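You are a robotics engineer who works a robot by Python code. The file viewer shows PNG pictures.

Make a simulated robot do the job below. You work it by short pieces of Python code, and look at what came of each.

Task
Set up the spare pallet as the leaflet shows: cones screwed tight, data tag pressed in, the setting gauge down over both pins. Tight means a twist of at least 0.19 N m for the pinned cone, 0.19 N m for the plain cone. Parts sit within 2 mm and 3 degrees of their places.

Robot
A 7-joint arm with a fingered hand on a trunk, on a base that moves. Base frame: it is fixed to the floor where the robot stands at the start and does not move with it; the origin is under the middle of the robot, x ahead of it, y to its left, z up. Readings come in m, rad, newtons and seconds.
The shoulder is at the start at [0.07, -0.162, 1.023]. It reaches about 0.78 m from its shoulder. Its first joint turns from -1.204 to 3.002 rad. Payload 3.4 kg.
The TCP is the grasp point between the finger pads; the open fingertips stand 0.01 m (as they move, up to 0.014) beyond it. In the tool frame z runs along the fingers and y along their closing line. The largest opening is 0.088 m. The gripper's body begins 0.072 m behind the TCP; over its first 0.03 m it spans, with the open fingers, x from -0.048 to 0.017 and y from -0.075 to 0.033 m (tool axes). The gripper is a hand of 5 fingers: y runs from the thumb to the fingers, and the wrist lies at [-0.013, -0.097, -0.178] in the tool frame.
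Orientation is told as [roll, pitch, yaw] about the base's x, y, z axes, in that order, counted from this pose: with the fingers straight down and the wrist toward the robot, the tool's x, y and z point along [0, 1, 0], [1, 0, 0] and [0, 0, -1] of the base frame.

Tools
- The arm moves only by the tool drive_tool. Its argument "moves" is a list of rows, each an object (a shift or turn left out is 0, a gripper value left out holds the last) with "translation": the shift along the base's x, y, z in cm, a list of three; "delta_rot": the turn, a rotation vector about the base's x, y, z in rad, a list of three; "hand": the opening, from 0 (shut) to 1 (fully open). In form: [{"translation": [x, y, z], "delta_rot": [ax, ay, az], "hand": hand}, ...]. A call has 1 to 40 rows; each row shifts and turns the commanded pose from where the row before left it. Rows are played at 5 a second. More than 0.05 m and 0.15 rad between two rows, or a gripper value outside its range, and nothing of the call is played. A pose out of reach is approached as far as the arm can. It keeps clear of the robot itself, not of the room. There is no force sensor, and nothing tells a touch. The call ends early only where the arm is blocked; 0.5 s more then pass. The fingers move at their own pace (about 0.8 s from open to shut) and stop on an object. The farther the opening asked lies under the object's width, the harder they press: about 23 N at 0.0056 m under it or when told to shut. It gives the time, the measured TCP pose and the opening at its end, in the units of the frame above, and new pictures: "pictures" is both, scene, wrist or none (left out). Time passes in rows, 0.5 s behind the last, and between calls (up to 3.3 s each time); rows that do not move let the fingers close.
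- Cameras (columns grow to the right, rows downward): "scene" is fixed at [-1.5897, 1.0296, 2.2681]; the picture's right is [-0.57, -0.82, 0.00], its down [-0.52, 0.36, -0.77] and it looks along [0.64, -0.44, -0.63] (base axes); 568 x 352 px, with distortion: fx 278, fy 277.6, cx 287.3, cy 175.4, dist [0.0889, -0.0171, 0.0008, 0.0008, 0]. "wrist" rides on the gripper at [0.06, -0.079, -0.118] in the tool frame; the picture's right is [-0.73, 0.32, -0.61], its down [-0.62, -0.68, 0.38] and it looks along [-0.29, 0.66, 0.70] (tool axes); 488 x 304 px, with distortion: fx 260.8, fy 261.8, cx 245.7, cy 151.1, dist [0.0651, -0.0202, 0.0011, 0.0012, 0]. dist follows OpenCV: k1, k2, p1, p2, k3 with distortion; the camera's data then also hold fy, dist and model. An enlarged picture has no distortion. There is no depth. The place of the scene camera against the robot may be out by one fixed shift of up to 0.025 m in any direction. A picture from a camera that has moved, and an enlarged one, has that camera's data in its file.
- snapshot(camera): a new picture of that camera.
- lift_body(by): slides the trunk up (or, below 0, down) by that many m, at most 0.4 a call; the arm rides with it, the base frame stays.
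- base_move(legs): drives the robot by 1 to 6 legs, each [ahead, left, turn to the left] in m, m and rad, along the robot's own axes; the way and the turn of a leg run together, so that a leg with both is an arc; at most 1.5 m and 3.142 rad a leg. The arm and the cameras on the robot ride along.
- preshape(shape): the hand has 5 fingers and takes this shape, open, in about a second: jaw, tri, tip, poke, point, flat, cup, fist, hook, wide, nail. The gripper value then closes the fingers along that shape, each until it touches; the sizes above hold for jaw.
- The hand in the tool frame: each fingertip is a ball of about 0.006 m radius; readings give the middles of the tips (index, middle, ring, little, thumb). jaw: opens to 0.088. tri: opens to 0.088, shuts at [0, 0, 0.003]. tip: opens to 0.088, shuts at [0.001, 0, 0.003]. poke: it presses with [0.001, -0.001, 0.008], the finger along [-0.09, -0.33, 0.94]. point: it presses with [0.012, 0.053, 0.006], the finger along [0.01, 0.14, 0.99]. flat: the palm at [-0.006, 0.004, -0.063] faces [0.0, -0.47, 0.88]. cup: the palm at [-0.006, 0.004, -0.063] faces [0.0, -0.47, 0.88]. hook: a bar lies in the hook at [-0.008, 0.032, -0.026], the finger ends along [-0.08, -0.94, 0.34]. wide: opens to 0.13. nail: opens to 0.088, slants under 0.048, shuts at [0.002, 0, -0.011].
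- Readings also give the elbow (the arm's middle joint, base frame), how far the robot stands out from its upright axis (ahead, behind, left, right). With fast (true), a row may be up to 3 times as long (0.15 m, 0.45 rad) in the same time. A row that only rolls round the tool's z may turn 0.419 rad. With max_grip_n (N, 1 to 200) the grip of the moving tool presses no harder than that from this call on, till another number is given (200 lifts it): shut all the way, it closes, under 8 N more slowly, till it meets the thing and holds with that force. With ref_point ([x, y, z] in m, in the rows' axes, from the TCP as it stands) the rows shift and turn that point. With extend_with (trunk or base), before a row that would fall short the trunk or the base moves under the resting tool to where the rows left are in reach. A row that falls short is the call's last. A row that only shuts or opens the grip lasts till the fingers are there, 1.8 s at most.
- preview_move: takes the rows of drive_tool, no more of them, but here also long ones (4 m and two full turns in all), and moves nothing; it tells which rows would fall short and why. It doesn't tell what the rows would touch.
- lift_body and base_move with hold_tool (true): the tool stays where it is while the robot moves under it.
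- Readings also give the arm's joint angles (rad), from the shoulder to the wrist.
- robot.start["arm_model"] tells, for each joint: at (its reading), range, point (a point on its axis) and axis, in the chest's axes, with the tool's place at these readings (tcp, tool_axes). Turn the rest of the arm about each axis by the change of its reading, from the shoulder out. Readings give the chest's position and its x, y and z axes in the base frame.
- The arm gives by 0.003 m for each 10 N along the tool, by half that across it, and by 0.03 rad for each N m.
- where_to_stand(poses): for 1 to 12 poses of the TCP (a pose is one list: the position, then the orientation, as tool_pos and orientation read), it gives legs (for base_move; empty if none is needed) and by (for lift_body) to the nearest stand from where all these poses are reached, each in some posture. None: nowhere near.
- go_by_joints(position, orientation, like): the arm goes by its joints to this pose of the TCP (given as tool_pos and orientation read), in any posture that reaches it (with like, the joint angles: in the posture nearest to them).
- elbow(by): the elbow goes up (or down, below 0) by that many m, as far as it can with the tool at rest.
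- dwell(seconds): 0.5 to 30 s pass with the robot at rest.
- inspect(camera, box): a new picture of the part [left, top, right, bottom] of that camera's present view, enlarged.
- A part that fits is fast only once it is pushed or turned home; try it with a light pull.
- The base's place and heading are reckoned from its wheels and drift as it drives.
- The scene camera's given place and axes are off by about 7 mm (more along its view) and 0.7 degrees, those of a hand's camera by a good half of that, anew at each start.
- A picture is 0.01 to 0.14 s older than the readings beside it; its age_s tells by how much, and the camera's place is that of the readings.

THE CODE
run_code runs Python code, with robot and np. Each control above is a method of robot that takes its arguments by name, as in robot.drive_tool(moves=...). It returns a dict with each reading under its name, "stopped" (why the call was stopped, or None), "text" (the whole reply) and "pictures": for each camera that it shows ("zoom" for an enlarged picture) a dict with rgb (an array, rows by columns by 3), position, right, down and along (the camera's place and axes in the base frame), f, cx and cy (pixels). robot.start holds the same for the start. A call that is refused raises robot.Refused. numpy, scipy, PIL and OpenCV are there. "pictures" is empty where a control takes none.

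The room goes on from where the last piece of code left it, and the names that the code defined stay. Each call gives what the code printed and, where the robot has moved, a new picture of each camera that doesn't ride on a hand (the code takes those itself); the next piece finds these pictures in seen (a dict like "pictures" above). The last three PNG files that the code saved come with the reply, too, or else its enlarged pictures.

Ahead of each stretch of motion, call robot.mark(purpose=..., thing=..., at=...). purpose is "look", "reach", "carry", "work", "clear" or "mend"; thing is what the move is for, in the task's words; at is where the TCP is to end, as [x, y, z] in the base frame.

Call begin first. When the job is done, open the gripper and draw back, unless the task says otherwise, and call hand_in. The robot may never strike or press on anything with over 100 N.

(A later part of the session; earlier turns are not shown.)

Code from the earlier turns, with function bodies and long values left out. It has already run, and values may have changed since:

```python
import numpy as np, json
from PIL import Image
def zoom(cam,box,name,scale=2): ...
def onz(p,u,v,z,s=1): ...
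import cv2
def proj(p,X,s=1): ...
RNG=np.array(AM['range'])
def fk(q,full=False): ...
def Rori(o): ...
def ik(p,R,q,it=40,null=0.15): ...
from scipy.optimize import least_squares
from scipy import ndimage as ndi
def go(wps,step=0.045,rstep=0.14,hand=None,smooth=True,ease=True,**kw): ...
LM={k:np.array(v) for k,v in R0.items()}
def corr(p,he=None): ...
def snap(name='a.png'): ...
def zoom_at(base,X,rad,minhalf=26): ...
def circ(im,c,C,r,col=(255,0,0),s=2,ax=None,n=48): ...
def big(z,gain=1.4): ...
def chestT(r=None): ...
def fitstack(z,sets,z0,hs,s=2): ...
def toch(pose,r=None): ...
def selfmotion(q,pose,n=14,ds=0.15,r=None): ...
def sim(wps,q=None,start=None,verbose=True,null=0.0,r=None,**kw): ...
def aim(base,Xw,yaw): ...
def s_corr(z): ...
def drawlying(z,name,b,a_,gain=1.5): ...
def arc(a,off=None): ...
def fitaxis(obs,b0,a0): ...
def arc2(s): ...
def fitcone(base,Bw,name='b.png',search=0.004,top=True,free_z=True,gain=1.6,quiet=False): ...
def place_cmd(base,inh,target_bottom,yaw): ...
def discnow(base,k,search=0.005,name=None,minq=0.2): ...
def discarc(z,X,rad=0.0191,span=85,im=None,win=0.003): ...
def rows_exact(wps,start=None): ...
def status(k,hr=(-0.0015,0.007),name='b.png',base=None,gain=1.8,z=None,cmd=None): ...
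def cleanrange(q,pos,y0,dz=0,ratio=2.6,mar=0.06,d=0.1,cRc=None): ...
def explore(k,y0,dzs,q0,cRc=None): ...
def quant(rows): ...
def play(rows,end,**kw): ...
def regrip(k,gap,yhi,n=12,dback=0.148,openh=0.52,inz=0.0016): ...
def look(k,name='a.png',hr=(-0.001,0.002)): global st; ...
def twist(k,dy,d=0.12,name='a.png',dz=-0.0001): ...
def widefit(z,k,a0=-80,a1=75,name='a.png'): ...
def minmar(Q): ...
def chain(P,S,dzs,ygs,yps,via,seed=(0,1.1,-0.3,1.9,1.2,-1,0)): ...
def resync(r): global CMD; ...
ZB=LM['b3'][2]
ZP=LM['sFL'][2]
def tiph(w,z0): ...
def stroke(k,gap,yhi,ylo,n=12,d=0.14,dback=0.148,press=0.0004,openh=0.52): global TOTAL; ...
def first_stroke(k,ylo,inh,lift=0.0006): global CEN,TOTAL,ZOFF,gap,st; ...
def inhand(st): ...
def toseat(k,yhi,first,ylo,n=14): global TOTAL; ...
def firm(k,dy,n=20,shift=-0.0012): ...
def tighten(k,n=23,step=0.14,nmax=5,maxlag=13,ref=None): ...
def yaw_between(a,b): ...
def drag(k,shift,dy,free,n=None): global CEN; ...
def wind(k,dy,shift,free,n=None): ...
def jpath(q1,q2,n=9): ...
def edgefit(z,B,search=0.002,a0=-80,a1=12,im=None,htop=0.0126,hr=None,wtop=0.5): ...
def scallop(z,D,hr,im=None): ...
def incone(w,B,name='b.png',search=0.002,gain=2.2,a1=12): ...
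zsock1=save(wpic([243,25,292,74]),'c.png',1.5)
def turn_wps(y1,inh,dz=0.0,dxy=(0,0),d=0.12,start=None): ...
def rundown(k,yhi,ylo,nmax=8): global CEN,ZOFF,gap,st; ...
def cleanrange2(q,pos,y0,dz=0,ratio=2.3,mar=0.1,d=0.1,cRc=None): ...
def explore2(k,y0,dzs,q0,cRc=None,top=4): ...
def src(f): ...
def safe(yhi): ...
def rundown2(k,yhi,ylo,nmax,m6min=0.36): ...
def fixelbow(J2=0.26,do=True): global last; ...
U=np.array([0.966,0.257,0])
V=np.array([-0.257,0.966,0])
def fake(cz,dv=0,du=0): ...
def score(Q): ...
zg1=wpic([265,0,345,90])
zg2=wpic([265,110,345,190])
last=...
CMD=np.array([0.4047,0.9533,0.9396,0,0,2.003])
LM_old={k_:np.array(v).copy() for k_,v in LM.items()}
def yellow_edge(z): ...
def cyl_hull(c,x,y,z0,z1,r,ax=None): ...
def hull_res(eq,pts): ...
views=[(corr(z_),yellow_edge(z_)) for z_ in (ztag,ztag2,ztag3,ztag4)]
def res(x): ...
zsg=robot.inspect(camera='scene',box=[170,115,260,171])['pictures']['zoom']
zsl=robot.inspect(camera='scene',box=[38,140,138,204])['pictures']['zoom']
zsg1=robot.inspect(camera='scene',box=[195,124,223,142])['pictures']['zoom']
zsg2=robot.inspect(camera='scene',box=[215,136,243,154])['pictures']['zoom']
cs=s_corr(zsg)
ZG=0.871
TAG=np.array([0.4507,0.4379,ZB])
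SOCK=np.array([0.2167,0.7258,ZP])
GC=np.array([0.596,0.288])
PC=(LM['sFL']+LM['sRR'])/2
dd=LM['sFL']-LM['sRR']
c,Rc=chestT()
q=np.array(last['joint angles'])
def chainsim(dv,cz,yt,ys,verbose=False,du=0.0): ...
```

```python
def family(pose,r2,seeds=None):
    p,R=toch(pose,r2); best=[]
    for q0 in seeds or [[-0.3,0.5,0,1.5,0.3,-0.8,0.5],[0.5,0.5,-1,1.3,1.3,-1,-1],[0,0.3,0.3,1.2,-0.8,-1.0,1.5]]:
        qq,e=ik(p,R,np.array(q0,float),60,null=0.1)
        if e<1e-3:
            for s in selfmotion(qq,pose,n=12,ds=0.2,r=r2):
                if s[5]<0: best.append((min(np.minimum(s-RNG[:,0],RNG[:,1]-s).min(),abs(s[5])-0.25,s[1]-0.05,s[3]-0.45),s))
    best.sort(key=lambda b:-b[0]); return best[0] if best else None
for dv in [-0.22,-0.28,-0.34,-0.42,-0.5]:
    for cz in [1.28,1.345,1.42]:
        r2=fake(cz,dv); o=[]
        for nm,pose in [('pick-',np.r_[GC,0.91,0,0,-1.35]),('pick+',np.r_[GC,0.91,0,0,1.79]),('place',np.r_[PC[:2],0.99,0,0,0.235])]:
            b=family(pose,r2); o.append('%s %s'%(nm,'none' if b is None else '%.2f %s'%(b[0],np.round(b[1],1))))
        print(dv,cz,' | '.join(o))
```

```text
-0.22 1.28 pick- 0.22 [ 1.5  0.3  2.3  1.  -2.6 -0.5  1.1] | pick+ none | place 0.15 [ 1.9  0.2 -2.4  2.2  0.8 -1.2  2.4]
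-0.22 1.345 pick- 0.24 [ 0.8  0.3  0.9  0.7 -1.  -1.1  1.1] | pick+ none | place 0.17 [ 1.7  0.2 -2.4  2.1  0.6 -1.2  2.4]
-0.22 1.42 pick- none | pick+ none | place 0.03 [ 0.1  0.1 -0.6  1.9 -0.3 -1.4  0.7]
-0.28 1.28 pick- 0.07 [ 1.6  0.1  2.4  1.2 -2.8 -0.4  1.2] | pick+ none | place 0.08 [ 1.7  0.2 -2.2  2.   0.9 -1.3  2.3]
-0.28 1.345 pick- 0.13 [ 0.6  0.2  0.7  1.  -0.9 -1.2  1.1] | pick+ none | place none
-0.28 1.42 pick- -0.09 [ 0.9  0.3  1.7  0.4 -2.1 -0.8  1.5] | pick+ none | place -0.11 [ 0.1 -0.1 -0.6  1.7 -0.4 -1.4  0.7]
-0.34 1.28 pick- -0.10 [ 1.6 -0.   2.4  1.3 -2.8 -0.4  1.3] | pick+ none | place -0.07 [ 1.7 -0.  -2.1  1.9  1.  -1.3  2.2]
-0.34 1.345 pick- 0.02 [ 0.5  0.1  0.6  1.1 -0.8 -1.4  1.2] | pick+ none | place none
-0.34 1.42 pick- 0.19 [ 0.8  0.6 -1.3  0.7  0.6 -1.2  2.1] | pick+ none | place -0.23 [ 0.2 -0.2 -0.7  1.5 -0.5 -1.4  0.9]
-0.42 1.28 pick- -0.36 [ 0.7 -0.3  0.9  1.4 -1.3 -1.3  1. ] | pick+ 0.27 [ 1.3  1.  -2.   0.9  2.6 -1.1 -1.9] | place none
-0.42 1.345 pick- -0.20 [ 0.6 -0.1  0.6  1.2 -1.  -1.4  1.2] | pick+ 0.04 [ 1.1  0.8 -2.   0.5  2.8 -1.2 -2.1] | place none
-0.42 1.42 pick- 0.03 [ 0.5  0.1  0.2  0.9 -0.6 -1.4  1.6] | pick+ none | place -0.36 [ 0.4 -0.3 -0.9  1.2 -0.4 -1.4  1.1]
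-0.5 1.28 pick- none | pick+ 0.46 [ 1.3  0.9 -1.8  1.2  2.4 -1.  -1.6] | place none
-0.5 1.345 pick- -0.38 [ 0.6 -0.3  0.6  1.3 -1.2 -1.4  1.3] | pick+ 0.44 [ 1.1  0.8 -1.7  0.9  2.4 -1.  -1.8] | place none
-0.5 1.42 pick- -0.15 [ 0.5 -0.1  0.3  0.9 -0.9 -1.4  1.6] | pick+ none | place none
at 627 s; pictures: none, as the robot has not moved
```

```python
def family(pose,r2,seeds=None):
    p,R=toch(pose,r2); best=[]
    for q0 in seeds or [[-0.3,0.5,0,1.5,0.3,-0.8,0.5],[0.3,0.3,-0.3,1.2,-0.5,-1.0,1.5]]:
        qq,e=ik(p,R,np.array(q0,float),60,null=0.1)
        if e<1e-3:
            for s in selfmotion(qq,pose,n=10,ds=0.2,r=r2):
                if s[5]<0 and abs(s[2])<1.6: best.append((min(np.minimum(s-RNG[:,0],RNG[:,1]-s).min(),abs(s[5])-0.25,s[1]-0.05,s[3]-0.45),s))
    best.sort(key=lambda b:-b[0]); return best[0] if best else None
for th in [0.0,0.25,0.4]:
  for dv in [-0.12,-0.17,-0.22,-0.27]:
    for cz in [1.3,1.345,1.39]:
        r2=fake(cz,dv); o=[]
        for nm,pose in [('pick-',np.r_[GC,0.91,th,0,-1.35]),('place',np.r_[PC[:2],0.99,th,0,0.235])]:
            b=family(pose,r2); o.append('%s %s'%(nm,'none' if b is None else '%.2f %s'%(b[0],np.round(b[1],1))))
        print(th,dv,cz,' | '.join(o))
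```

```text
0.0 -0.12 1.3 pick- none | place none
0.0 -0.12 1.345 pick- none | place none
0.0 -0.12 1.39 pick- none | place 0.07 [ 0.8  0.8 -1.5  2.1  0.2 -1.3  1.6]
0.0 -0.17 1.3 pick- 0.15 [ 1.1  0.4  1.6  0.6 -1.7 -0.8  0.9] | place none
0.0 -0.17 1.345 pick- none | place none
0.0 -0.17 1.39 pick- none | place -0.14 [-0.  -0.1 -0.2  2.  -0.3 -1.4  0.3]
0.0 -0.22 1.3 pick- 0.22 [ 0.8  0.3  0.9  0.9 -0.9 -1.2  0.9] | place none
0.0 -0.22 1.345 pick- 0.24 [ 0.8  0.3  0.9  0.7 -1.  -1.1  1.1] | place none
0.0 -0.22 1.39 pick- none | place -0.27 [-0.  -0.2 -0.3  2.  -0.4 -1.4  0.3]
0.0 -0.27 1.3 pick- 0.10 [ 0.7  0.1  0.8  1.1 -0.9 -1.3  1. ] | place none
0.0 -0.27 1.345 pick- 0.16 [ 0.6  0.2  0.7  0.9 -0.8 -1.3  1.1] | place none
0.0 -0.27 1.39 pick- 0.21 [ 0.7  0.3  0.7  0.7 -0.8 -1.1  1.3] | place -0.32 [ 0.  -0.3 -0.4  1.8 -0.5 -1.4  0.4]
0.25 -0.12 1.3 pick- 0.14 [ 1.   0.5  1.6  0.6 -1.3 -0.7  0.8] | place 0.20 [ 0.9  1.  -1.4  2.3  0.4 -1.2  1.6]
0.25 -0.12 1.345 pick- none | place 0.31 [ 0.9  1.  -1.6  2.2  0.3 -1.1  1.7]
0.25 -0.12 1.39 pick- none | place 0.40 [ 0.8  1.  -1.6  2.1  0.2 -1.   1.8]
0.25 -0.17 1.3 pick- 0.45 [ 0.9  1.1 -1.4  1.   0.8 -1.   2. ] | place 0.10 [ 1.   0.9 -1.5  2.3  0.4 -1.3  1.7]
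0.25 -0.17 1.345 pick- 0.29 [ 0.8  0.3  1.2  0.7 -1.  -0.8  0.9] | place 0.18 [ 1.   0.8 -1.6  2.2  0.3 -1.2  1.8]
0.25 -0.17 1.39 pick- none | place 0.28 [ 0.9  0.8 -1.6  2.1  0.2 -1.1  1.8]
0.25 -0.22 1.3 pick- 0.27 [ 0.8  1.1 -1.2  1.2  0.6 -1.1  2.2] | place none
0.25 -0.22 1.345 pick- 0.40 [ 0.8  1.  -1.3  1.   0.6 -1.   2.2] | place 0.07 [ 0.9  0.7 -1.5  2.1  0.3 -1.3  1.8]
0.25 -0.22 1.39 pick- 0.31 [ 0.5  0.4  0.6  0.8 -0.6 -0.9  1.3] | place 0.17 [ 0.8  0.6 -1.6  2.   0.2 -1.2  1.8]
0.25 -0.27 1.3 pick- 0.12 [ 0.5  0.2  0.6  1.3 -0.6 -1.3  1.1] | place none
0.25 -0.27 1.345 pick- 0.22 [ 0.7  1.  -1.1  1.2  0.5 -1.2  2.3] | place -0.40 [-0.  -0.3 -0.2  2.  -0.3 -1.4  0.3]
0.25 -0.27 1.39 pick- 0.38 [ 0.7  0.9 -1.3  1.   0.6 -1.   2.3] | place 0.10 [ 0.9  0.5 -1.6  1.9  0.2 -1.3  1.8]
0.4 -0.12 1.3 pick- 0.33 [ 0.9  0.4  1.5  0.8 -0.9 -0.6  0.6] | place 0.22 [ 0.3  0.9 -0.6  2.3  0.5 -1.2  1.2]
0.4 -0.12 1.345 pick- -0.04 [ 0.9  0.6  1.6  0.4 -1.2 -0.5  0.9] | place 0.33 [ 0.1  0.8 -0.6  2.2  0.4 -1.1  1.2]
0.4 -0.12 1.39 pick- none | place 0.46 [ 0.1  0.8 -0.6  2.1  0.3 -0.9  1.1]
0.4 -0.17 1.3 pick- 0.54 [ 0.8  1.2 -1.3  1.1  0.6 -0.9  2.3] | place 0.23 [ 0.7  0.9 -1.2  2.3  0.4 -1.2  1.6]
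0.4 -0.17 1.345 pick- 0.43 [ 0.4  0.5  0.6  0.9 -0.3 -0.9  1.3] | place 0.34 [ 0.7  0.9 -1.3  2.2  0.3 -1.1  1.7]
0.4 -0.17 1.39 pick- 0.09 [ 0.8  0.4  1.6  0.5 -1.2 -0.4  1. ] | place 0.47 [ 0.8  0.9 -1.5  2.   0.1 -0.9  1.9]
0.4 -0.22 1.3 pick- 0.37 [ 0.7  1.2 -1.2  1.3  0.5 -1.   2.4] | place 0.16 [ 1.   0.8 -1.5  2.2  0.3 -1.3  1.8]
0.4 -0.22 1.345 pick- 0.48 [ 0.7  1.1 -1.3  1.1  0.5 -0.9  2.4] | place 0.25 [ 0.9  0.7 -1.6  2.1  0.2 -1.2  1.9]
0.4 -0.22 1.39 pick- 0.44 [ 0.3  0.5  0.3  0.9 -0.3 -0.9  1.6] | place 0.36 [ 0.8  0.7 -1.6  2.   0.1 -1.1  1.9]
0.4 -0.27 1.3 pick- 0.18 [ 0.6  1.1 -1.   1.4  0.4 -1.2  2.4] | place 0.09 [ 1.1  0.6 -1.6  2.2  0.3 -1.3  1.9]
0.4 -0.27 1.345 pick- 0.31 [ 0.6  1.1 -1.2  1.3  0.4 -1.1  2.5] | place 0.15 [ 0.9  0.6 -1.5  2.1  0.2 -1.3  1.8]
0.4 -0.27 1.39 pick- 0.43 [ 0.7  1.  -1.3  1.1  0.4 -1.   2.6] | place 0.26 [ 0.8  0.6 -1.5  1.9  0.1 -1.2  1.8]
at 627 s; pictures: none, as the robot has not moved
```

```python
def chainsim(dv,cz,yt,ys,th=0.38,verbose=False,cz2=None):
    out=[]; qq=np.array(last['joint angles']); s0=CMD+[0,0,cz-1.345,0,0,0]
    r2=fake(cz,dv); s0=s0+np.r_[V*dv,0,0,0]
    legs=[[np.r_[0.43,0.60,0.985,0,0,(s0[5]+yt)/2],np.r_[TAG[:2],0.93,0,0,yt],np.r_[TAG[:2],0.883,0,0,yt]],
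          [np.r_[TAG[:2],0.92,0,0,yt],np.r_[0.32,0.54,0.965,0,0,(yt+ys)/2],np.r_[SOCK[:2],0.94,0,0,ys],np.r_[SOCK[:2],0.903,0,0,ys]],
          [np.r_[SOCK[:2],0.95,0,0,ys],np.r_[0.38,0.55,0.985,th*0.6,0,(ys-1.35)/2+0.2],np.r_[GC,0.96,th,0,-1.35],np.r_[GC,0.912,th,0,-1.35]],
          [np.r_[GC,0.98,th,0,-1.35],np.r_[0.5,0.5,1.03,th,0,-0.6],np.r_[PC[:2],1.02,th,0,0.235],np.r_[PC[:2],0.985,th,0,0.235]]]
    for i,L_ in enumerate(legs):
        if i==2 and cz2 is not None: r2=fake(cz2,dv); qq,_=ik(*toch(s0,r2),qq,20,null=0)
        Q=sim(L_,q=qq,start=s0,r=r2,verbose=verbose); qq=Q[-1]; s0=L_[-1]
        e=np.linalg.norm(fk(qq)[0]-toch(s0,r2)[0])
        out.append((np.minimum(Q-RNG[:,0],RNG[:,1]-Q).min().round(2),np.abs(Q[:,5]).min().round(2),np.abs(np.diff(Q,axis=0)).max().round(2),Q[:,1].min().round(2),Q[:,3].min().round(2),round(e,3)))
    return out
for dv in [-0.19,-0.22]:
  for yt,ys in [(0.0,1.0),(-0.1,0.7)]:
    print(dv,yt,ys); chainsim(dv,1.41,yt,ys,verbose=True,cz2=1.38)
```

```text
-0.19 0.0 1.0
rows 12 end [ 0.34  1.13 -1.27  1.49 -0.05 -0.55  1.79] margin [1.49 1.04 1.14 0.52 2.5  0.44 1.21] maxstep [0.05 0.1  0.02 0.12 0.07 0.08 0.09] min|J6| 0.55 err 0.0 elbow [0.2319 0.3153 1.2658]
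rows 14 end [ 0.34  0.74 -1.56  2.02 -0.23 -0.91  1.1 ] margin [1.43 1.15 1.01 0.25 2.61 0.39 1.21] maxstep [0.03 0.12 0.04 0.14 0.09 0.07 0.13] min|J6| 0.55 err 0.0 elbow [0.2255 0.3985 1.1775]
rows 25 end [ 0.58  0.93 -1.    0.78  0.45 -0.79  2.19] margin [1.47 1.16 1.01 0.12 2.36 0.26 0.73] maxstep [0.04 0.09 0.05 0.13 0.07 0.08 0.14] min|J6| 0.79 err 0.0 elbow [0.2805 0.3708 1.2181]
rows 19 end [ 0.59  0.78 -1.28  2.05  0.16 -1.06  1.65] margin [1.63 1.18 1.29 0.31 2.34 0.26 0.75] maxstep [0.03 0.1  0.04 0.17 0.05 0.1  0.09] min|J6| 0.79 err 0.0 elbow [0.2822 0.4095 1.1862]
-0.19 -0.1 0.7
rows 12 end [ 0.34  1.12 -1.27  1.51 -0.02 -0.64  1.84] margin [1.5  1.04 1.14 0.51 2.5  0.41 1.17] maxstep [0.05 0.1  0.03 0.12 0.06 0.07 0.09] min|J6| 0.64 err 0.0 elbow [0.2329 0.3178 1.2629]
rows 14 end [ 0.27  0.68 -1.53  2.02 -0.34 -1.15  1.34] margin [1.4  1.08 1.03 0.23 2.52 0.15 1.17] maxstep [0.04 0.13 0.03 0.14 0.09 0.08 0.1 ] min|J6| 0.64 err 0.0 elbow [0.208  0.4102 1.1608]
rows 23 end [ 0.56  0.92 -0.93  0.78  0.43 -0.79  2.16] margin [1.41 1.11 1.04 0.11 2.38 0.02 0.72] maxstep [0.05 0.1  0.06 0.14 0.07 0.08 0.13] min|J6| 0.79 err 0.0 elbow [0.2783 0.3714 1.2148]
rows 19 end [ 0.56  0.77 -1.23  2.05  0.16 -1.06  1.61] margin [1.58 1.17 1.34 0.31 2.36 0.25 0.77] maxstep [0.04 0.1  0.04 0.17 0.05 0.1  0.09] min|J6| 0.79 err 0.0 elbow [0.2766 0.4093 1.1807]
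-0.22 0.0 1.0
rows 11 end [ 0.35  1.1  -1.28  1.56 -0.05 -0.65  1.78] margin [1.5  1.04 1.14 0.5  2.5  0.37 1.22] maxstep [0.05 0.1  0.03 0.13 0.06 0.08 0.09] min|J6| 0.65 err 0.0 elbow [0.2418 0.2929 1.2581]
rows 14 end [ 0.37  0.65 -1.58  1.99 -0.21 -0.98  1.1 ] margin [1.46 1.05 0.98 0.25 2.64 0.31 1.22] maxstep [0.03 0.13 0.04 0.13 0.08 0.06 0.11] min|J6| 0.65 err 0.0 elbow [0.2354 0.3958 1.1642]
rows 25 end [ 0.53  0.94 -0.95  0.94  0.38 -0.9   2.27] margin [1.46 1.08 0.99 0.13 2.42 0.18 0.7 ] maxstep [0.04 0.09 0.06 0.12 0.06 0.08 0.13] min|J6| 0.9 err 0.0 elbow [0.2805 0.336  1.2151]
rows 19 end [ 0.6   0.68 -1.28  2.02  0.14 -1.12  1.64] margin [1.61 1.09 1.29 0.32 2.39 0.17 0.72] maxstep [0.03 0.09 0.04 0.16 0.05 0.09 0.09] min|J6| 0.9 err 0.0 elbow [0.292  0.407  1.1721]
-0.22 -0.1 0.7
rows 11 end [ 0.35  1.09 -1.27  1.57 -0.02 -0.74  1.83] margin [1.5  1.04 1.14 0.49 2.5  0.33 1.18] maxstep [0.05 0.1  0.03 0.13 0.06 0.08 0.11] min|J6| 0.74 err 0.0 elbow [0.2425 0.296  1.2543]
rows 14 end [ 0.3   0.58 -1.55  1.98 -0.32 -1.21  1.34] margin [1.43 0.98 1.01 0.23 2.54 0.08 1.18] maxstep [0.03 0.13 0.04 0.14 0.08 0.07 0.09] min|J6| 0.74 err 0.0 elbow [0.2164 0.4085 1.1482]
rows 23 end [ 0.33  0.75 -0.27  0.94  0.08 -0.97  1.94] margin [0.91 0.97 1.02 0.12 2.58 0.02 1.07] maxstep [0.23 0.08 0.3  0.13 0.06 0.09 0.28] min|J6| 0.97 err 0.0 elbow [0.2547 0.3603 1.1689]
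rows 19 end [ 0.29  0.54 -0.86  2.02  0.13 -1.17  1.28] margin [1.14 0.95 1.7  0.32 2.6  0.1  1.07] maxstep [0.07 0.07 0.09 0.16 0.06 0.12 0.08] min|J6| 0.97 err 0.0 elbow [0.2284 0.418  1.1206]
at 627 s; pictures: none, as the robot has not moved
```

```python
robot.mark(purpose='clear',thing='plain cone',at=[float(x) for x in CMD[:3]+[0,0,0.065]])
r=robot.lift_body(by=0.065); last=r; print(r['tool_pos'],r['chest position'],r['stopped'])
robot.mark(purpose='reach',thing='data tag',at=[float(TAG[0]),float(TAG[1]),0.882])
r=robot.base_move(legs=[[-0.0203,-0.199,0.0]]); last=r; print(r['text'])
w=snap('a.png'); w_mid=w
```

```text
[0.4061, 0.9486, 0.9609] [-0.091, 0.8539, 1.4098] None
time_s: 630.6
tool_pos: [0.4578, 0.7527, 0.9625]
orientation: [0.002, 0.0, 0.635]
finger_gap: 0.0523
shape: tri
fingertips: [[0.0079, 0.0318, 0.0028], [-0.0068, 0.0333, 0.0033], [-0.021, -0.0056, -0.0472], [-0.0306, -0.0058, -0.0517], [0.0, -0.0329, 0.0021]]
joint angles: [0.808, 0.648, -1.435, 1.632, 0.361, -0.876, 1.047]
elbow: [0.3199, 0.4475, 1.2303]
trunk travel left (down, up): [-0.896, 0.044]
robot x, y, heading: [-0.0425, 0.6614, 0.365]
stands out: [0.559, 0.261, 0.261, 0.394]
chest position: [-0.0385, 0.6589, 1.4099]
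chest axes: [[0.9351, 0.3545, -0.0007], [-0.3545, 0.9351, 0.0011], [0.0011, -0.0007, 1.0]]
at 631 s; pictures: scene, a.png
```

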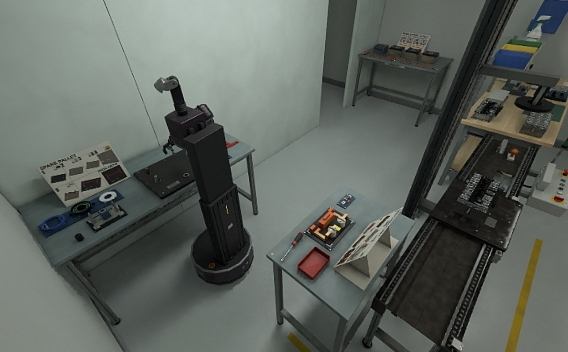

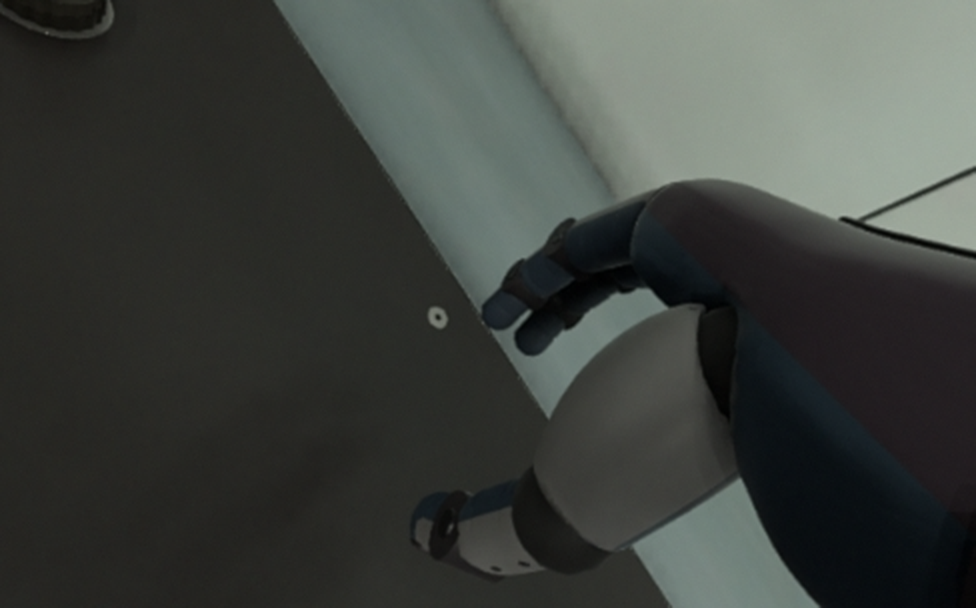

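```python
CMD=np.r_[np.array(last['tool_pos']),0,0,0.635]
D1=discnow(w,'scrRM',0.008); zf=zoom_at(w,LM['sRL']+[0,0,0.0],0.025); D2=discarc(zf,LM['sRL']) if zf else None
print((D1-LM['scrRM'])*1000, None if D2 is None or D2[0] is None else ((D2[0]-LM['sRL'])*1000,D2[1]))
yt=0.0
wp=[np.r_[0.435,0.61,0.975,0,0,0.33],np.r_[TAG[0]-0.003,TAG[1]+0.02,0.945,0,0,yt+0.03],np.r_[TAG[:2],0.918,0,0,yt]]
Q=sim(wp)
r=go(wp,hand=0.56)
w=snap('a.png')
```

```text
disc scrRM [0.5121 0.7972 0.8886] r 5.15 q 1.0
[-0.6474 -0.2759  0.    ] None
rows 9 end [ 0.38  1.22 -1.29  1.66  0.02 -0.65  1.74] margin [1.53 1.05 1.13 0.56 2.5  0.44 1.26] maxstep [0.06 0.11 0.03 0.12 0.06 0.08 0.1 ] min|J6| 0.65 err 0.0 elbow [0.2366 0.2913 1.289 ]
t 633.6 pos [0.4527, 0.4382, 0.9174] ori [0.002, -0.004, -0.004] err mm/mrad [ 2.   0.3 -0.6  2.  -4.  -4. ] gap 0.0485 q [0.386, 1.208, -1.279, 1.663, 0.028, -0.663, 1.737] chest z 1.4095
at 634 s; pictures: scene, a.png
```

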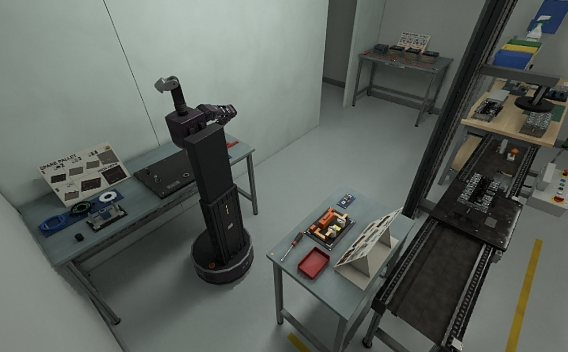

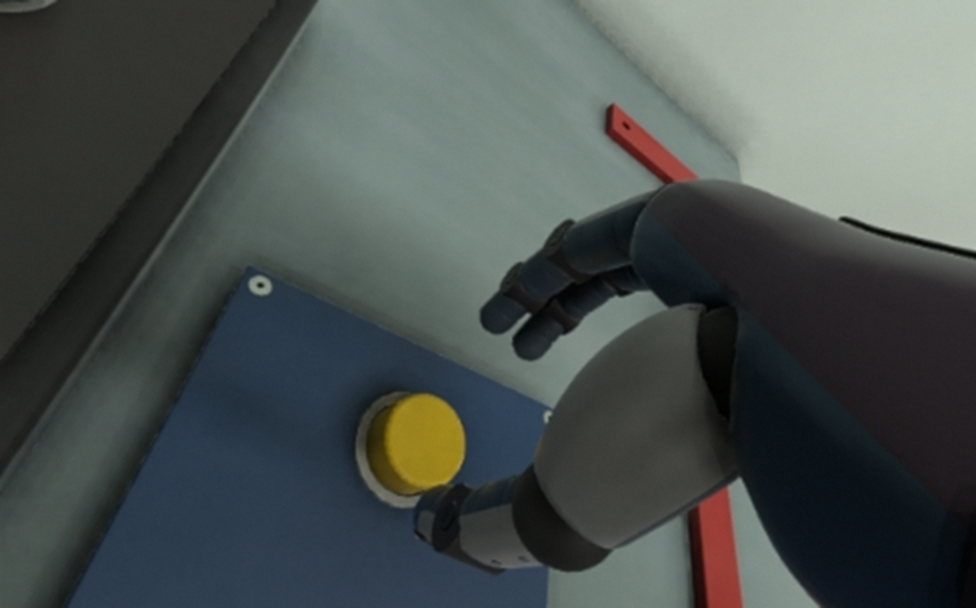

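```python
D=discnow(w,'b2',0.008); print((D-LM['b2'])*1000)
ztag5=zoom_at(w,TAG+[0,0,0.007],0.02); wT=w
zgh2=zoom_at(w,np.array([0.753,0.39,0.871]),0.03)
im=big(ztag5,1.5); Image.fromarray(im).save('a.png')
```

```text
disc b2 [0.4681 0.5075 0.869 ] r 3.41 q 1.0
[ 0.515  -0.5579  0.    ]
at 634 s; pictures: a.png
```

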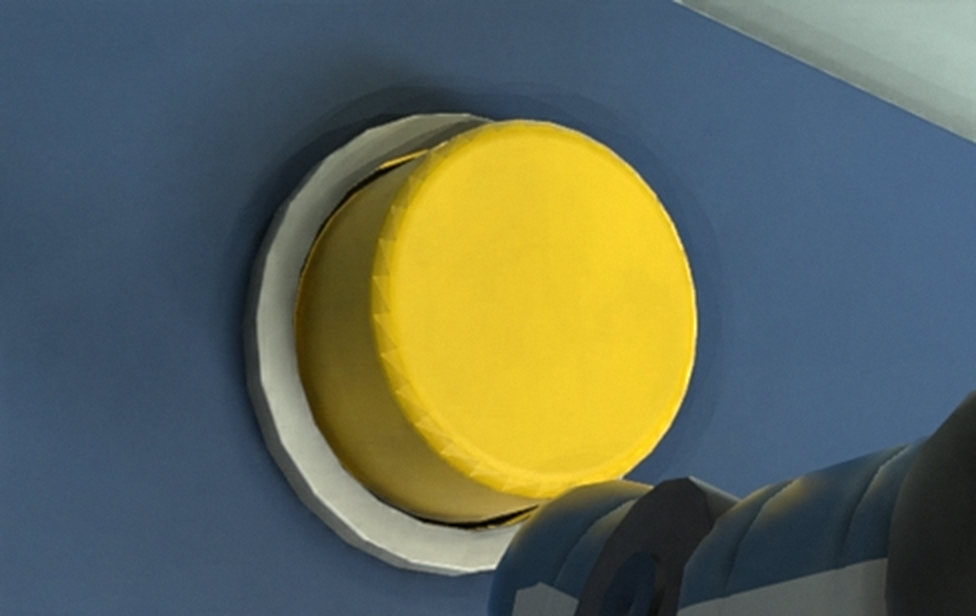

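```python
sets={'rb':[(245,330),(252,400),(283,477),(335,541),(400,568),(460,575)],
      'rt':[(257,330),(263,385),(290,455),(335,512),(440,113),(370,130),(290,200),(490,118)],
      'top':[(520,119),(600,143),(665,211),(696,300),(685,390),(640,462),(390,300),(402,370),(440,432),(490,465),(545,477)],
      'ch':[(372,290),(385,370),(425,443),(480,484),(380,230),(410,172),(540,498)],
      'tb':[(330,222),(410,512),(460,525),(500,520),(360,188)]}
x=fitstack(ztag5,sets,ZB,[(0,0.02),(0.0025,0.02),(0.015,0.014),(0.014,0.015),(0.001,0.015)])
views.append((corr(ztag5),yellow_edge(ztag5)))
# top rim only (edge points that face away from the camera), all five views
def farpts(c_,p_,X):
    uv0=proj(c_,X); uv1=proj(c_,X+[0,0,0.01]); d=(uv1-uv0)/np.linalg.norm(uv1-uv0); ct=proj(c_,X+[0,0,0.014]); e=p_-ct
    return p_[(e@d)/np.linalg.norm(e,axis=1)>-0.15]
Xo=np.array([0.4505,0.4357,ZB]); off=[np.zeros(2)]*4+[np.array([0.0008,0.0017])]
fp=[farpts(c_,p_,Xo+np.r_[o_,0]) for (c_,p_),o_ in zip(views,off)]
def res(x):
    o=[]
    for i,((c_,_),p_) in enumerate(zip(views,fp)):
        eq,_=cyl_hull(c_,x[0]+off[i][0]+x[4+2*i],x[1]+off[i][1]+x[5+2*i],ZB,ZB+x[2],x[3]); dist=np.linalg.norm(np.r_[x[:2],ZB]-c_['position'])
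        o.append(hull_res(eq,p_)*dist/c_['f']*1000)
    return np.r_[np.concatenate(o),x[4:]*1000*0.3]
s_=least_squares(res,np.r_[0.45,0.436,0.015,0.0148,np.zeros(10)],loss='cauchy',f_scale=0.15,x_scale=0.001); print(s_.x*1000, np.median(np.abs(s_.fun)))
print(w['tcp'])
```

```text
xy [0.4502 0.4373] {'rb': (0.0, 19.07), 'rt': (2.51, 18.91), 'top': (15.85, 14.25), 'ch': (14.57, 15.11), 'tb': (2.16, 15.3)} rms 0.191
[449.8749 435.6147  14.9386  14.8449  -0.0033  -0.0977   0.7832   0.2354  -0.13     0.4721   0.2111  -0.3446  -0.3447  -0.1355] 0.030878283461768116
[0.4522 0.4387 0.9177]
at 634 s; pictures: none, as the robot has not moved
```

```python
TAG=np.array([0.4502,0.4373,ZB]); TR=0.01485; TH=0.015
def tagfit(w,X,name='b.png',z=None,fixz=None):
    z=z or zoom_at(w,np.array(X)+[0,0,0.007],0.021); c_=corr(z); p_=yellow_edge(z); dist=np.linalg.norm(X-c_['position'])
    def res(x):
        eq,_=cyl_hull(c_,x[0],x[1],x[2]+0.0008,x[2]+TH,TR); return np.r_[hull_res(eq,p_)*dist/c_['f']*1000,(x[2]-X[2])*(1e5 if fixz else 1e2)]
    x=np.array(X,float)
    for fs in (0.6,0.12): x=least_squares(res,x,loss='cauchy',f_scale=fs,x_scale=0.001).x
    im=big(z,1.5); circ(im,c_,x+[0,0,0.0008],TR); circ(im,c_,x+[0,0,TH-0.0006],TR,(0,0,255))
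    tl=w['Rt'].T@(x-w['tcp']); print('  tag bottom',x,'in tool',np.round(tl*1000,2),'inl',np.mean(np.abs(res(x))<0.15).round(2))
    if name: Image.fromarray(im).save(name)
    return x,tl,z,im
tgt=aim(w,TAG+[0,0,0.0133]-Rori([0,0,yt])@np.r_[0.0,-0.0007,0],yt); print(tgt)
r=go([np.r_[tgt[:2],0.9,0,0,yt],tgt],step=0.015,hand=0.52)
w=snap('a.png'); X,tl,z_,_=tagfit(w,TAG,fixz=True); print(tiph(w,ZB))
```

```text
[0.4494 0.4365 0.8825 0.     0.     0.    ]
t 634.6 pos [0.4493, 0.4373, 0.8812] ori [0.004, -0.004, -0.004] err mm/mrad [-0.1  0.8 -1.3  4.  -4.  -4. ] gap 0.0451 q [0.333, 1.119, -1.26, 1.529, -0.056, -0.607, 1.784] chest z 1.4095
  tag bottom [0.4501 0.4371 0.8688] in tool [ 0.14  0.98 12.77] inl 0.52
[ 9.9  9.5 10.4]
at 635 s; pictures: scene, a.png, b.png
```

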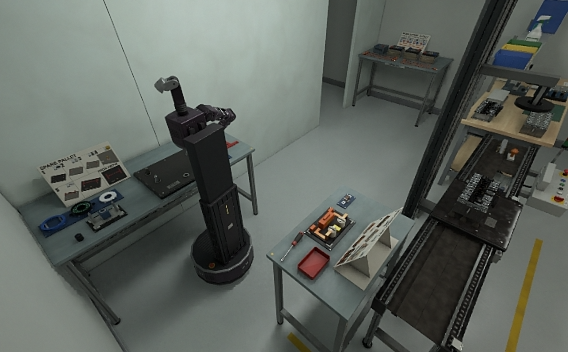

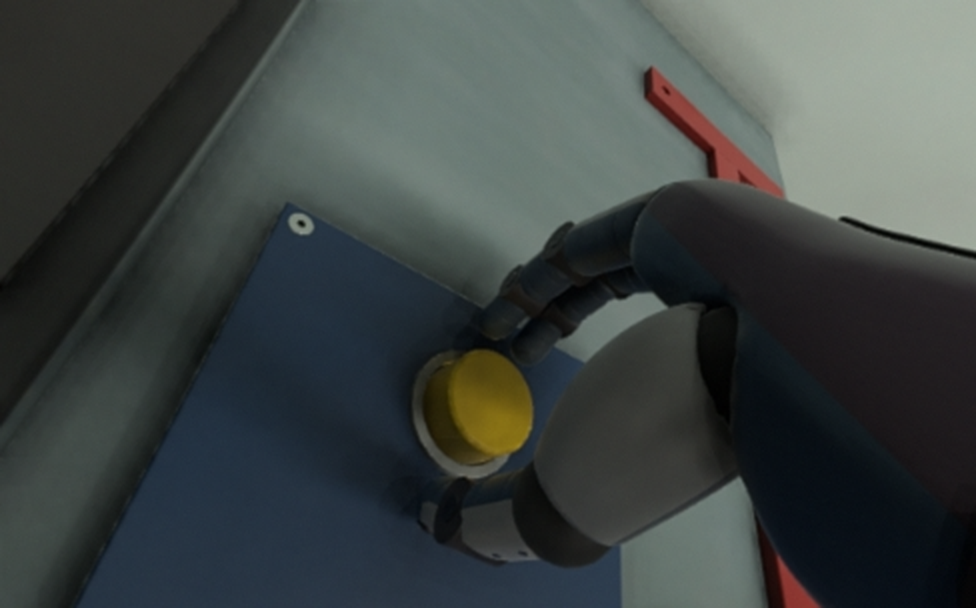

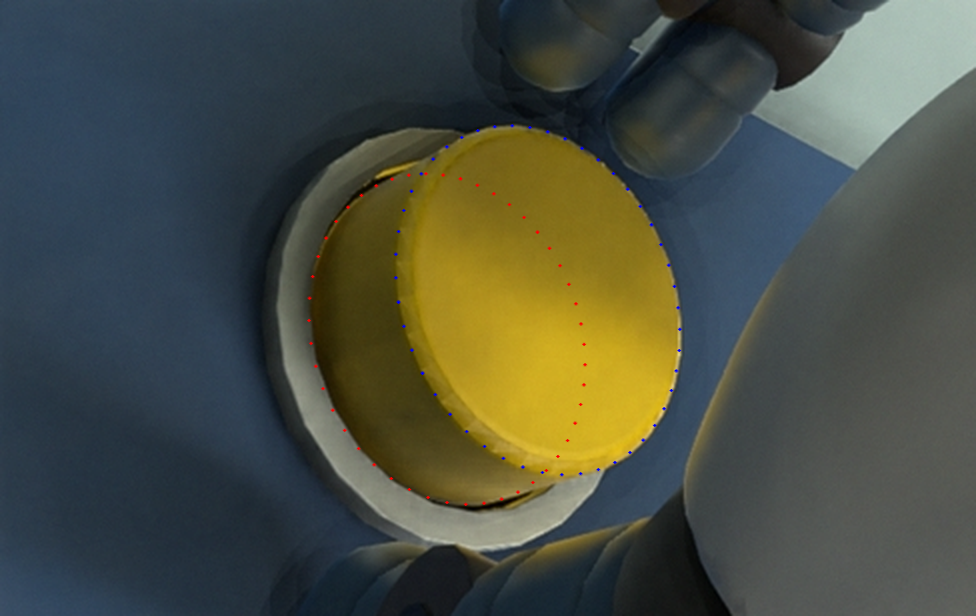

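```python
zgh2b=zoom_at(w,np.array([0.753,0.39,0.871]),0.04)
d=Rori(CMD[3:])@np.array([0.0,0.0014,0.0]); t2=CMD+np.r_[d,0,0,0]
r=play(rows_exact([t2])+[{'hand':0.0}],t2,max_grip_n=10)
robot.mark(purpose='carry',thing='data tag',at=[float(SOCK[0]),float(SOCK[1]),0.903])
t3=CMD+[0,0,0.012,0,0,0]
r=play(rows_exact([CMD+[0,0,0.002,0,0,0],CMD+[0,0,0.006,0,0,0],t3]),t3)
w=snap('a.png'); X,tl,z_,_=tagfit(w,w['tcp']+w['Rt']@np.array([0,-0.0005,0.0128])); print(last['fingertips'])
```

```text
t 636.1 pos [0.4508, 0.4371, 0.8822] ori [0.002, -0.004, -0.004] err mm/mrad [-0.   0.6 -0.3  2.  -4.  -4. ] gap 0.0251 q [0.337, 1.117, -1.262, 1.522, -0.051, -0.604, 1.778] chest z 1.4095
t 637.2 pos [0.4506, 0.4385, 0.8948] ori [0.002, -0.004, -0.004] err mm/mrad [-0.2  2.   0.3  2.  -4.  -4. ] gap 0.0244 q [0.346, 1.148, -1.26, 1.574, -0.024, -0.627, 1.761] chest z 1.4095
  tag bottom [0.4507 0.4379 0.8816] in tool [-0.17 -0.42 13.01] inl 0.54
[[0.0062, 0.0167, 0.0044], [-0.0084, 0.0167, 0.0028], [-0.0202, -0.0045, -0.0544], [-0.0313, -0.0056, -0.0581], [0.0004, -0.0194, 0.0029]]
at 637 s; pictures: scene, a.png, b.png
```

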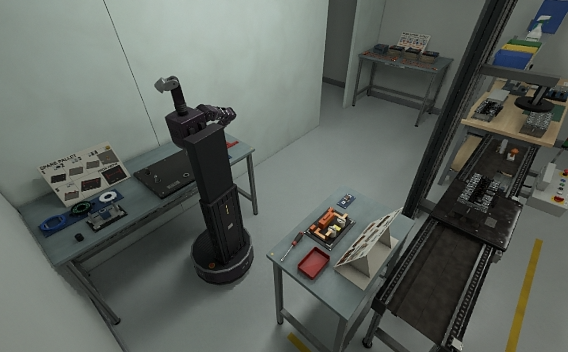

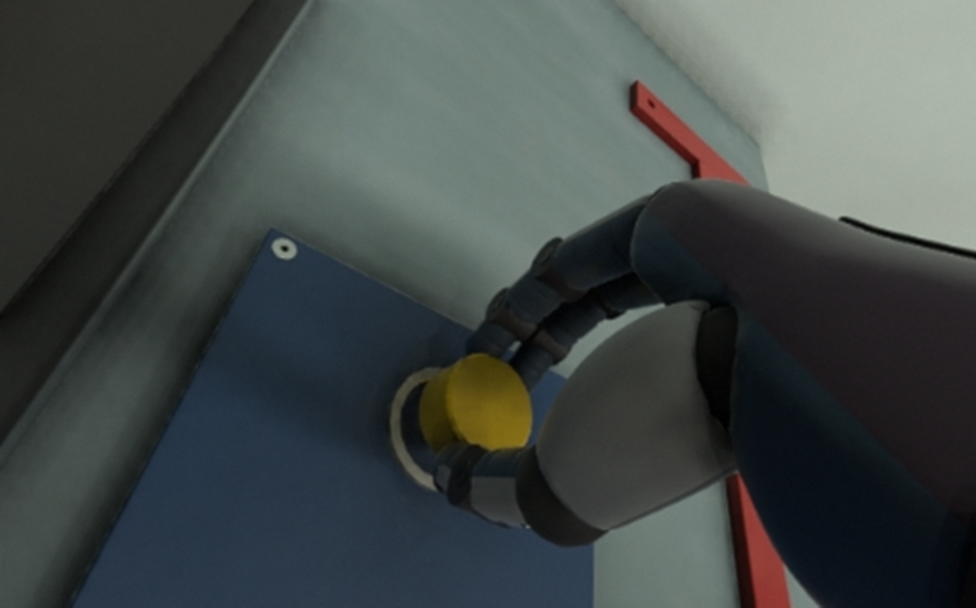

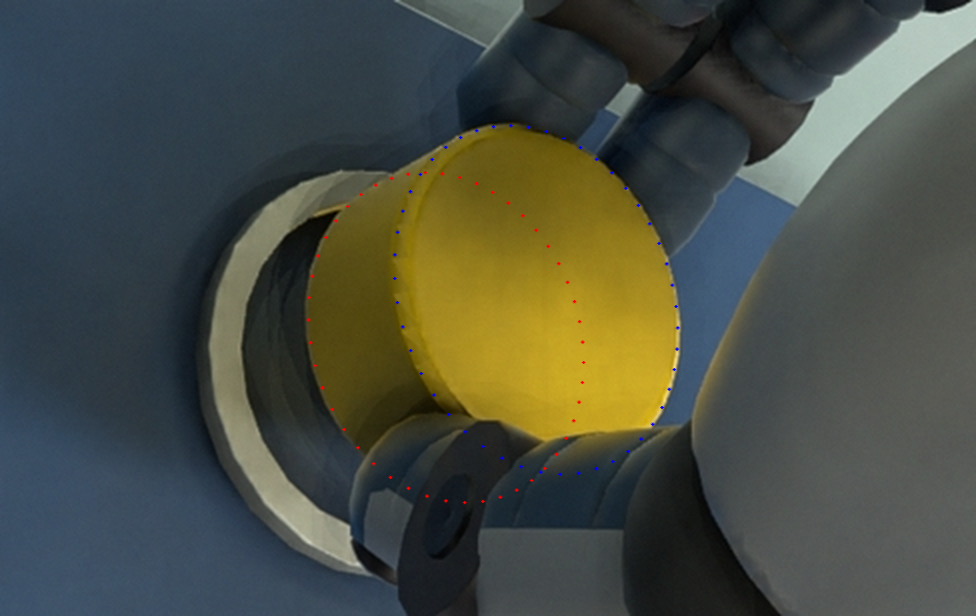

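```python
ys=1.05
wp=[np.r_[CMD[0]-0.008,CMD[1]+0.008,0.93,0,0,0.02],np.r_[0.33,0.555,0.972,0,0,0.5],np.r_[SOCK[0]+0.012,SOCK[1]-0.02,0.955,0,0,ys-0.06],np.r_[SOCK[:2],ZP+0.013+0.034,0,0,ys]]
Q=sim(wp)
r=go(wp)
w=snap('a.png'); X,tl,z_,_=tagfit(w,w['tcp']+w['Rt']@np.array([0,-0.0005,0.013]))
zs4=zoom_at(w,SOCK+[0,0,0.004],0.024); Image.fromarray(big(zs4,1.8)).save('c.png')
```

```text
rows 11 end [ 0.41  0.74 -1.57  2.13 -0.13 -1.    1.02] margin [1.49 1.14 0.99 0.24 2.71 0.38 1.25] maxstep [0.02 0.11 0.04 0.14 0.06 0.06 0.11] min|J6| 0.62 err 0.0 elbow [0.2407 0.3896 1.1823]
t 640.0 pos [0.215, 0.7248, 0.9361] ori [0.0, -0.002, 1.048] err mm/mrad [-1.7 -1.   0.8  0.  -2.  -2. ] gap 0.0244 q [0.414, 0.744, -1.587, 2.14, -0.143, -1.005, 1.03] chest z 1.409
  tag bottom [0.2144 0.7233 0.9239] in tool [ 0.25 -0.78 12.67] inl 0.53
at 640 s; pictures: scene, a.png, b.png, c.png
```

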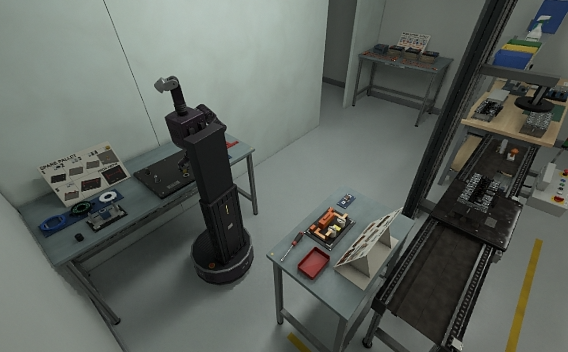

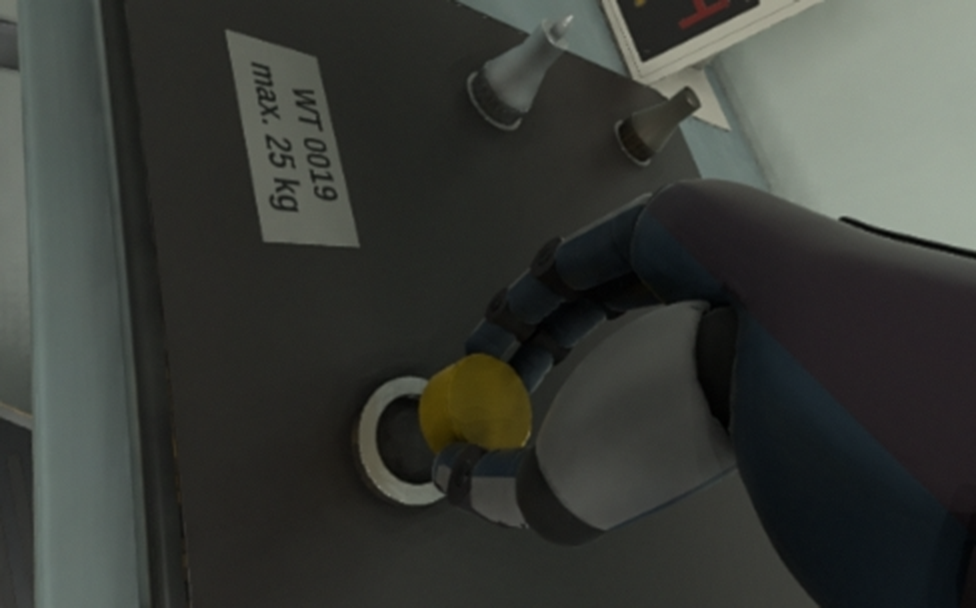

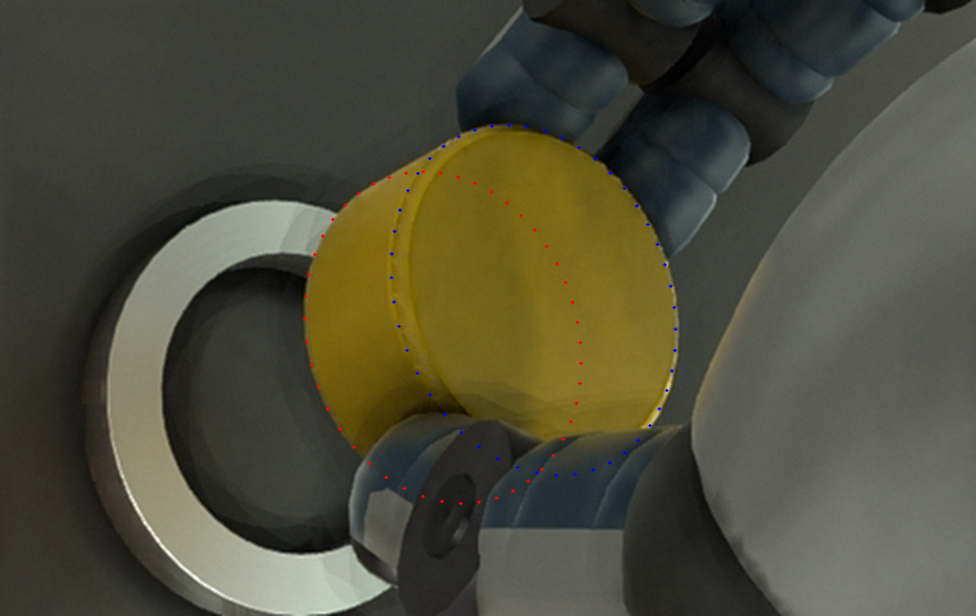

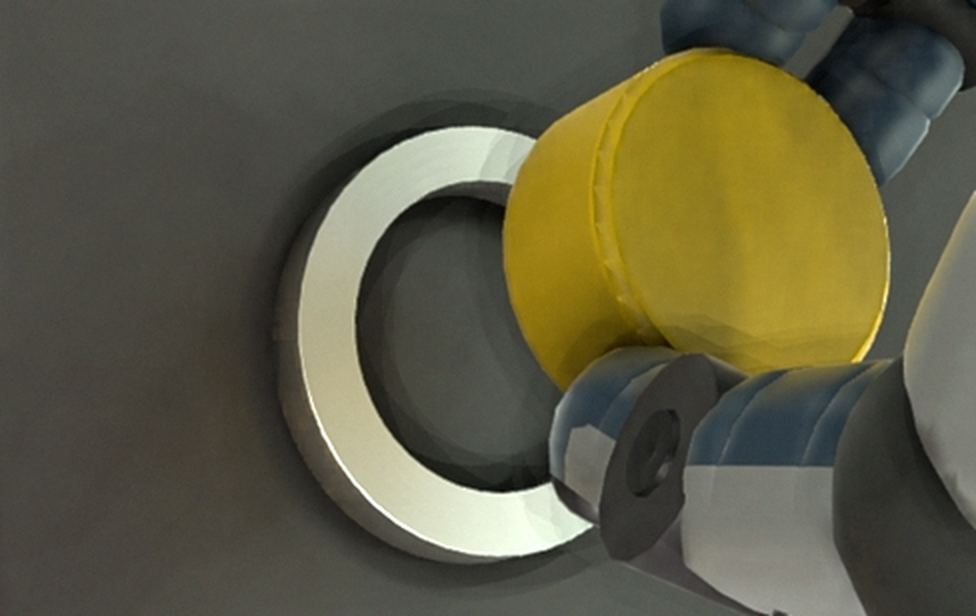

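```python
def ringfit(z,X,h=0.006,ri=0.0152,ro=0.021,search=0.002,im=None,free=True):
    c_=corr(z); a=z['rgb'].astype(np.float32); g_=cv2.GaussianBlur(a.mean(2),(0,0),0.6); yel=(a[...,0]-a[...,2])/(a.sum(2)+10)
    def pj(Pw):
        d=Pw-c_['position']; return np.c_[c_['cx']+c_['f']*(d@c_['right'])/(d@c_['along']),c_['cy']+c_['f']*(d@c_['down'])/(d@c_['along'])]
    x=np.r_[X[:2],ri,ro]
    for it,sr in enumerate((search,0.0008)):
        E=[[],[]]
        for t in np.linspace(0,2*np.pi,120,endpoint=False):
            e=np.array([np.cos(t),np.sin(t),0])
            for j,sg in ((0,1),(1,-1)):
                rs=x[2+j]+np.linspace(-sr,sr,61); Pw=np.r_[x[:2],X[2]+h]+rs[:,None]*e; uv=pj(Pw)
                if uv.min()<1 or uv[:,0].max()>g_.shape[1]-2 or uv[:,1].max()>g_.shape[0]-2: continue
                pr=ndi.map_coordinates(g_,[uv[:,1],uv[:,0]],order=1); yy=ndi.map_coordinates(yel,[uv[:,1],uv[:,0]],order=1)
                if yy.max()>0.16 or yy.min()<-0.03: continue
                dd=sg*np.gradient(pr); i=dd.argmax()
                if 2<i<58 and sg*(pr[min(60,i+10)]-pr[max(0,i-10)])>12:
                    ww=np.clip(dd-dd[i]*0.5,0,None); ww[np.abs(np.arange(61)-i)>10]=0; E[j].append((ww[:,None]*Pw).sum(0)/ww.sum())
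        E=[np.array(e_).reshape(-1,3) for e_ in E]
        f=lambda x:np.r_[np.concatenate([np.linalg.norm(E[j][:,:2]-x[:2],axis=1)-x[2+j] for j in(0,1)])*1000,(x[2:]-[ri,ro])*(1 if free else 1e5)]
        s=least_squares(f,x,loss='cauchy',f_scale=0.12,x_scale=0.001); x=s.x
    if im is not None:
        for j in(0,1): circ(im,c_,np.r_[x[:2],X[2]+h],x[2+j],(255,0,0),n=60)
    print('  ring',x[:2],'ri,ro',np.round(x[2:]*1000,2),'n',len(E[0]),len(E[1]),'inl',int((np.abs(s.fun)<0.12).sum())); return np.r_[x[:2],X[2]],x[2:]
im=big(zs4,1.8); Rr,rr=ringfit(zs4,SOCK,im=im); Image.fromarray(im).save('a.png')
ringfit(zsock1,SOCK-[0.0003,0.0022,0])
print('ring-tag mm',(Rr-X)*1000)
zFL=zoom_at(w,LM['sFL']+[0,0,0.03],0.035); zRL=zoom_at(w,LM['sRL']+[0,0,0.025],0.035); wS=w
for z_,k_ in ((zFL,'sFL'),(zRL,'sRL')):
    d_=discarc(z_,LM[k_]); print(k_,None if d_[0] is None else (d_[0]-LM[k_])*1000,d_[1])
```

```text
ring [0.2162 0.7237] ri,ro [15.24 20.97] n 65 75 inl 141
  ring [0.2163 0.7238] ri,ro [15.16 20.9 ] n 120 120 inl 218
ring-tag mm [  1.8693   0.3777 -35.5999]
sFL [-0.2017 -3.1672  0.    ] 57
sRL [-1.0587 -2.9947  0.    ] 32
at 640 s; pictures: a.png
```

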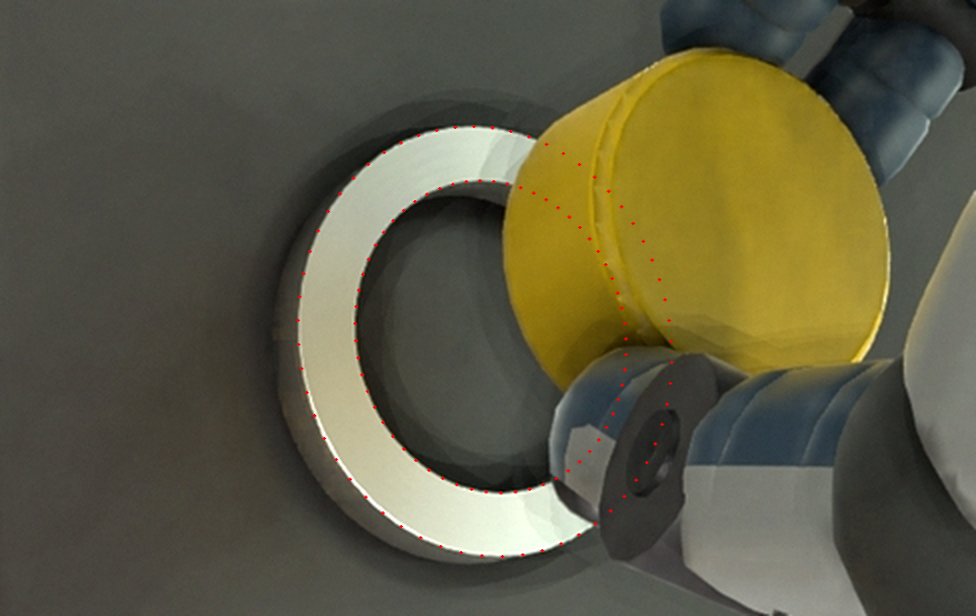

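```python
SOCK=Rr.copy(); inh=np.array([0.0,-0.00055,0.01285])
Xb=w['tcp']+w['Rt']@inh; d=SOCK+[0,0,0.009]-Xb; print(d*1000)
tgt=CMD+np.r_[d,0,0,0]
r=go([CMD+np.r_[d[:2],d[2]*0.6,0,0,0],tgt],step=0.01)
def tagcheck(name='a.png'):
    w=snap(None); Xb=w['tcp']+w['Rt']@inh; z=zoom_at(w,SOCK+[0,0,0.009],0.022)
    X,tl,_,im=tagfit(w,Xb,None,z=z); X2=tagfit(w,Xb,None,z=z,fixz=True)[0]; R_,rr=ringfit(z,SOCK,im=im,free=False); Image.fromarray(im).save(name)
    print('  ring-tag mm free',np.round((R_-X)*1000,2),'fixed z',np.round((R_-X2)*1000,2),'tcp-cmd',np.round((w['tcp']-CMD[:3])*1000,1)); return w,X,X2,R_
w,X,X2,R_=tagcheck()
```

```text
[  1.5333   0.3027 -26.4229]
t 640.9 pos [0.2176, 0.7267, 0.9093] ori [0.001, -0.002, 1.048] err mm/mrad [-0.6  0.6  0.5  1.  -2.  -2. ] gap 0.0244 q [0.387, 0.717, -1.578, 2.028, -0.175, -0.922, 1.047] chest z 1.409
  tag bottom [0.218  0.7255 0.8957] in tool [-0.32  0.01 13.6 ] inl 0.54
  tag bottom [0.2175 0.7252 0.8964] in tool [-0.06 -0.47 12.85] inl 0.43
  ring [0.2152 0.7243] ri,ro [15.2 21. ] n 16 62 inl 63
  ring-tag mm free [-2.79 -1.16 -7.41] fixed z [-2.32 -0.88 -8.16] tcp-cmd [-0.5 -0.5  0.4]
at 641 s; pictures: scene, a.png
```

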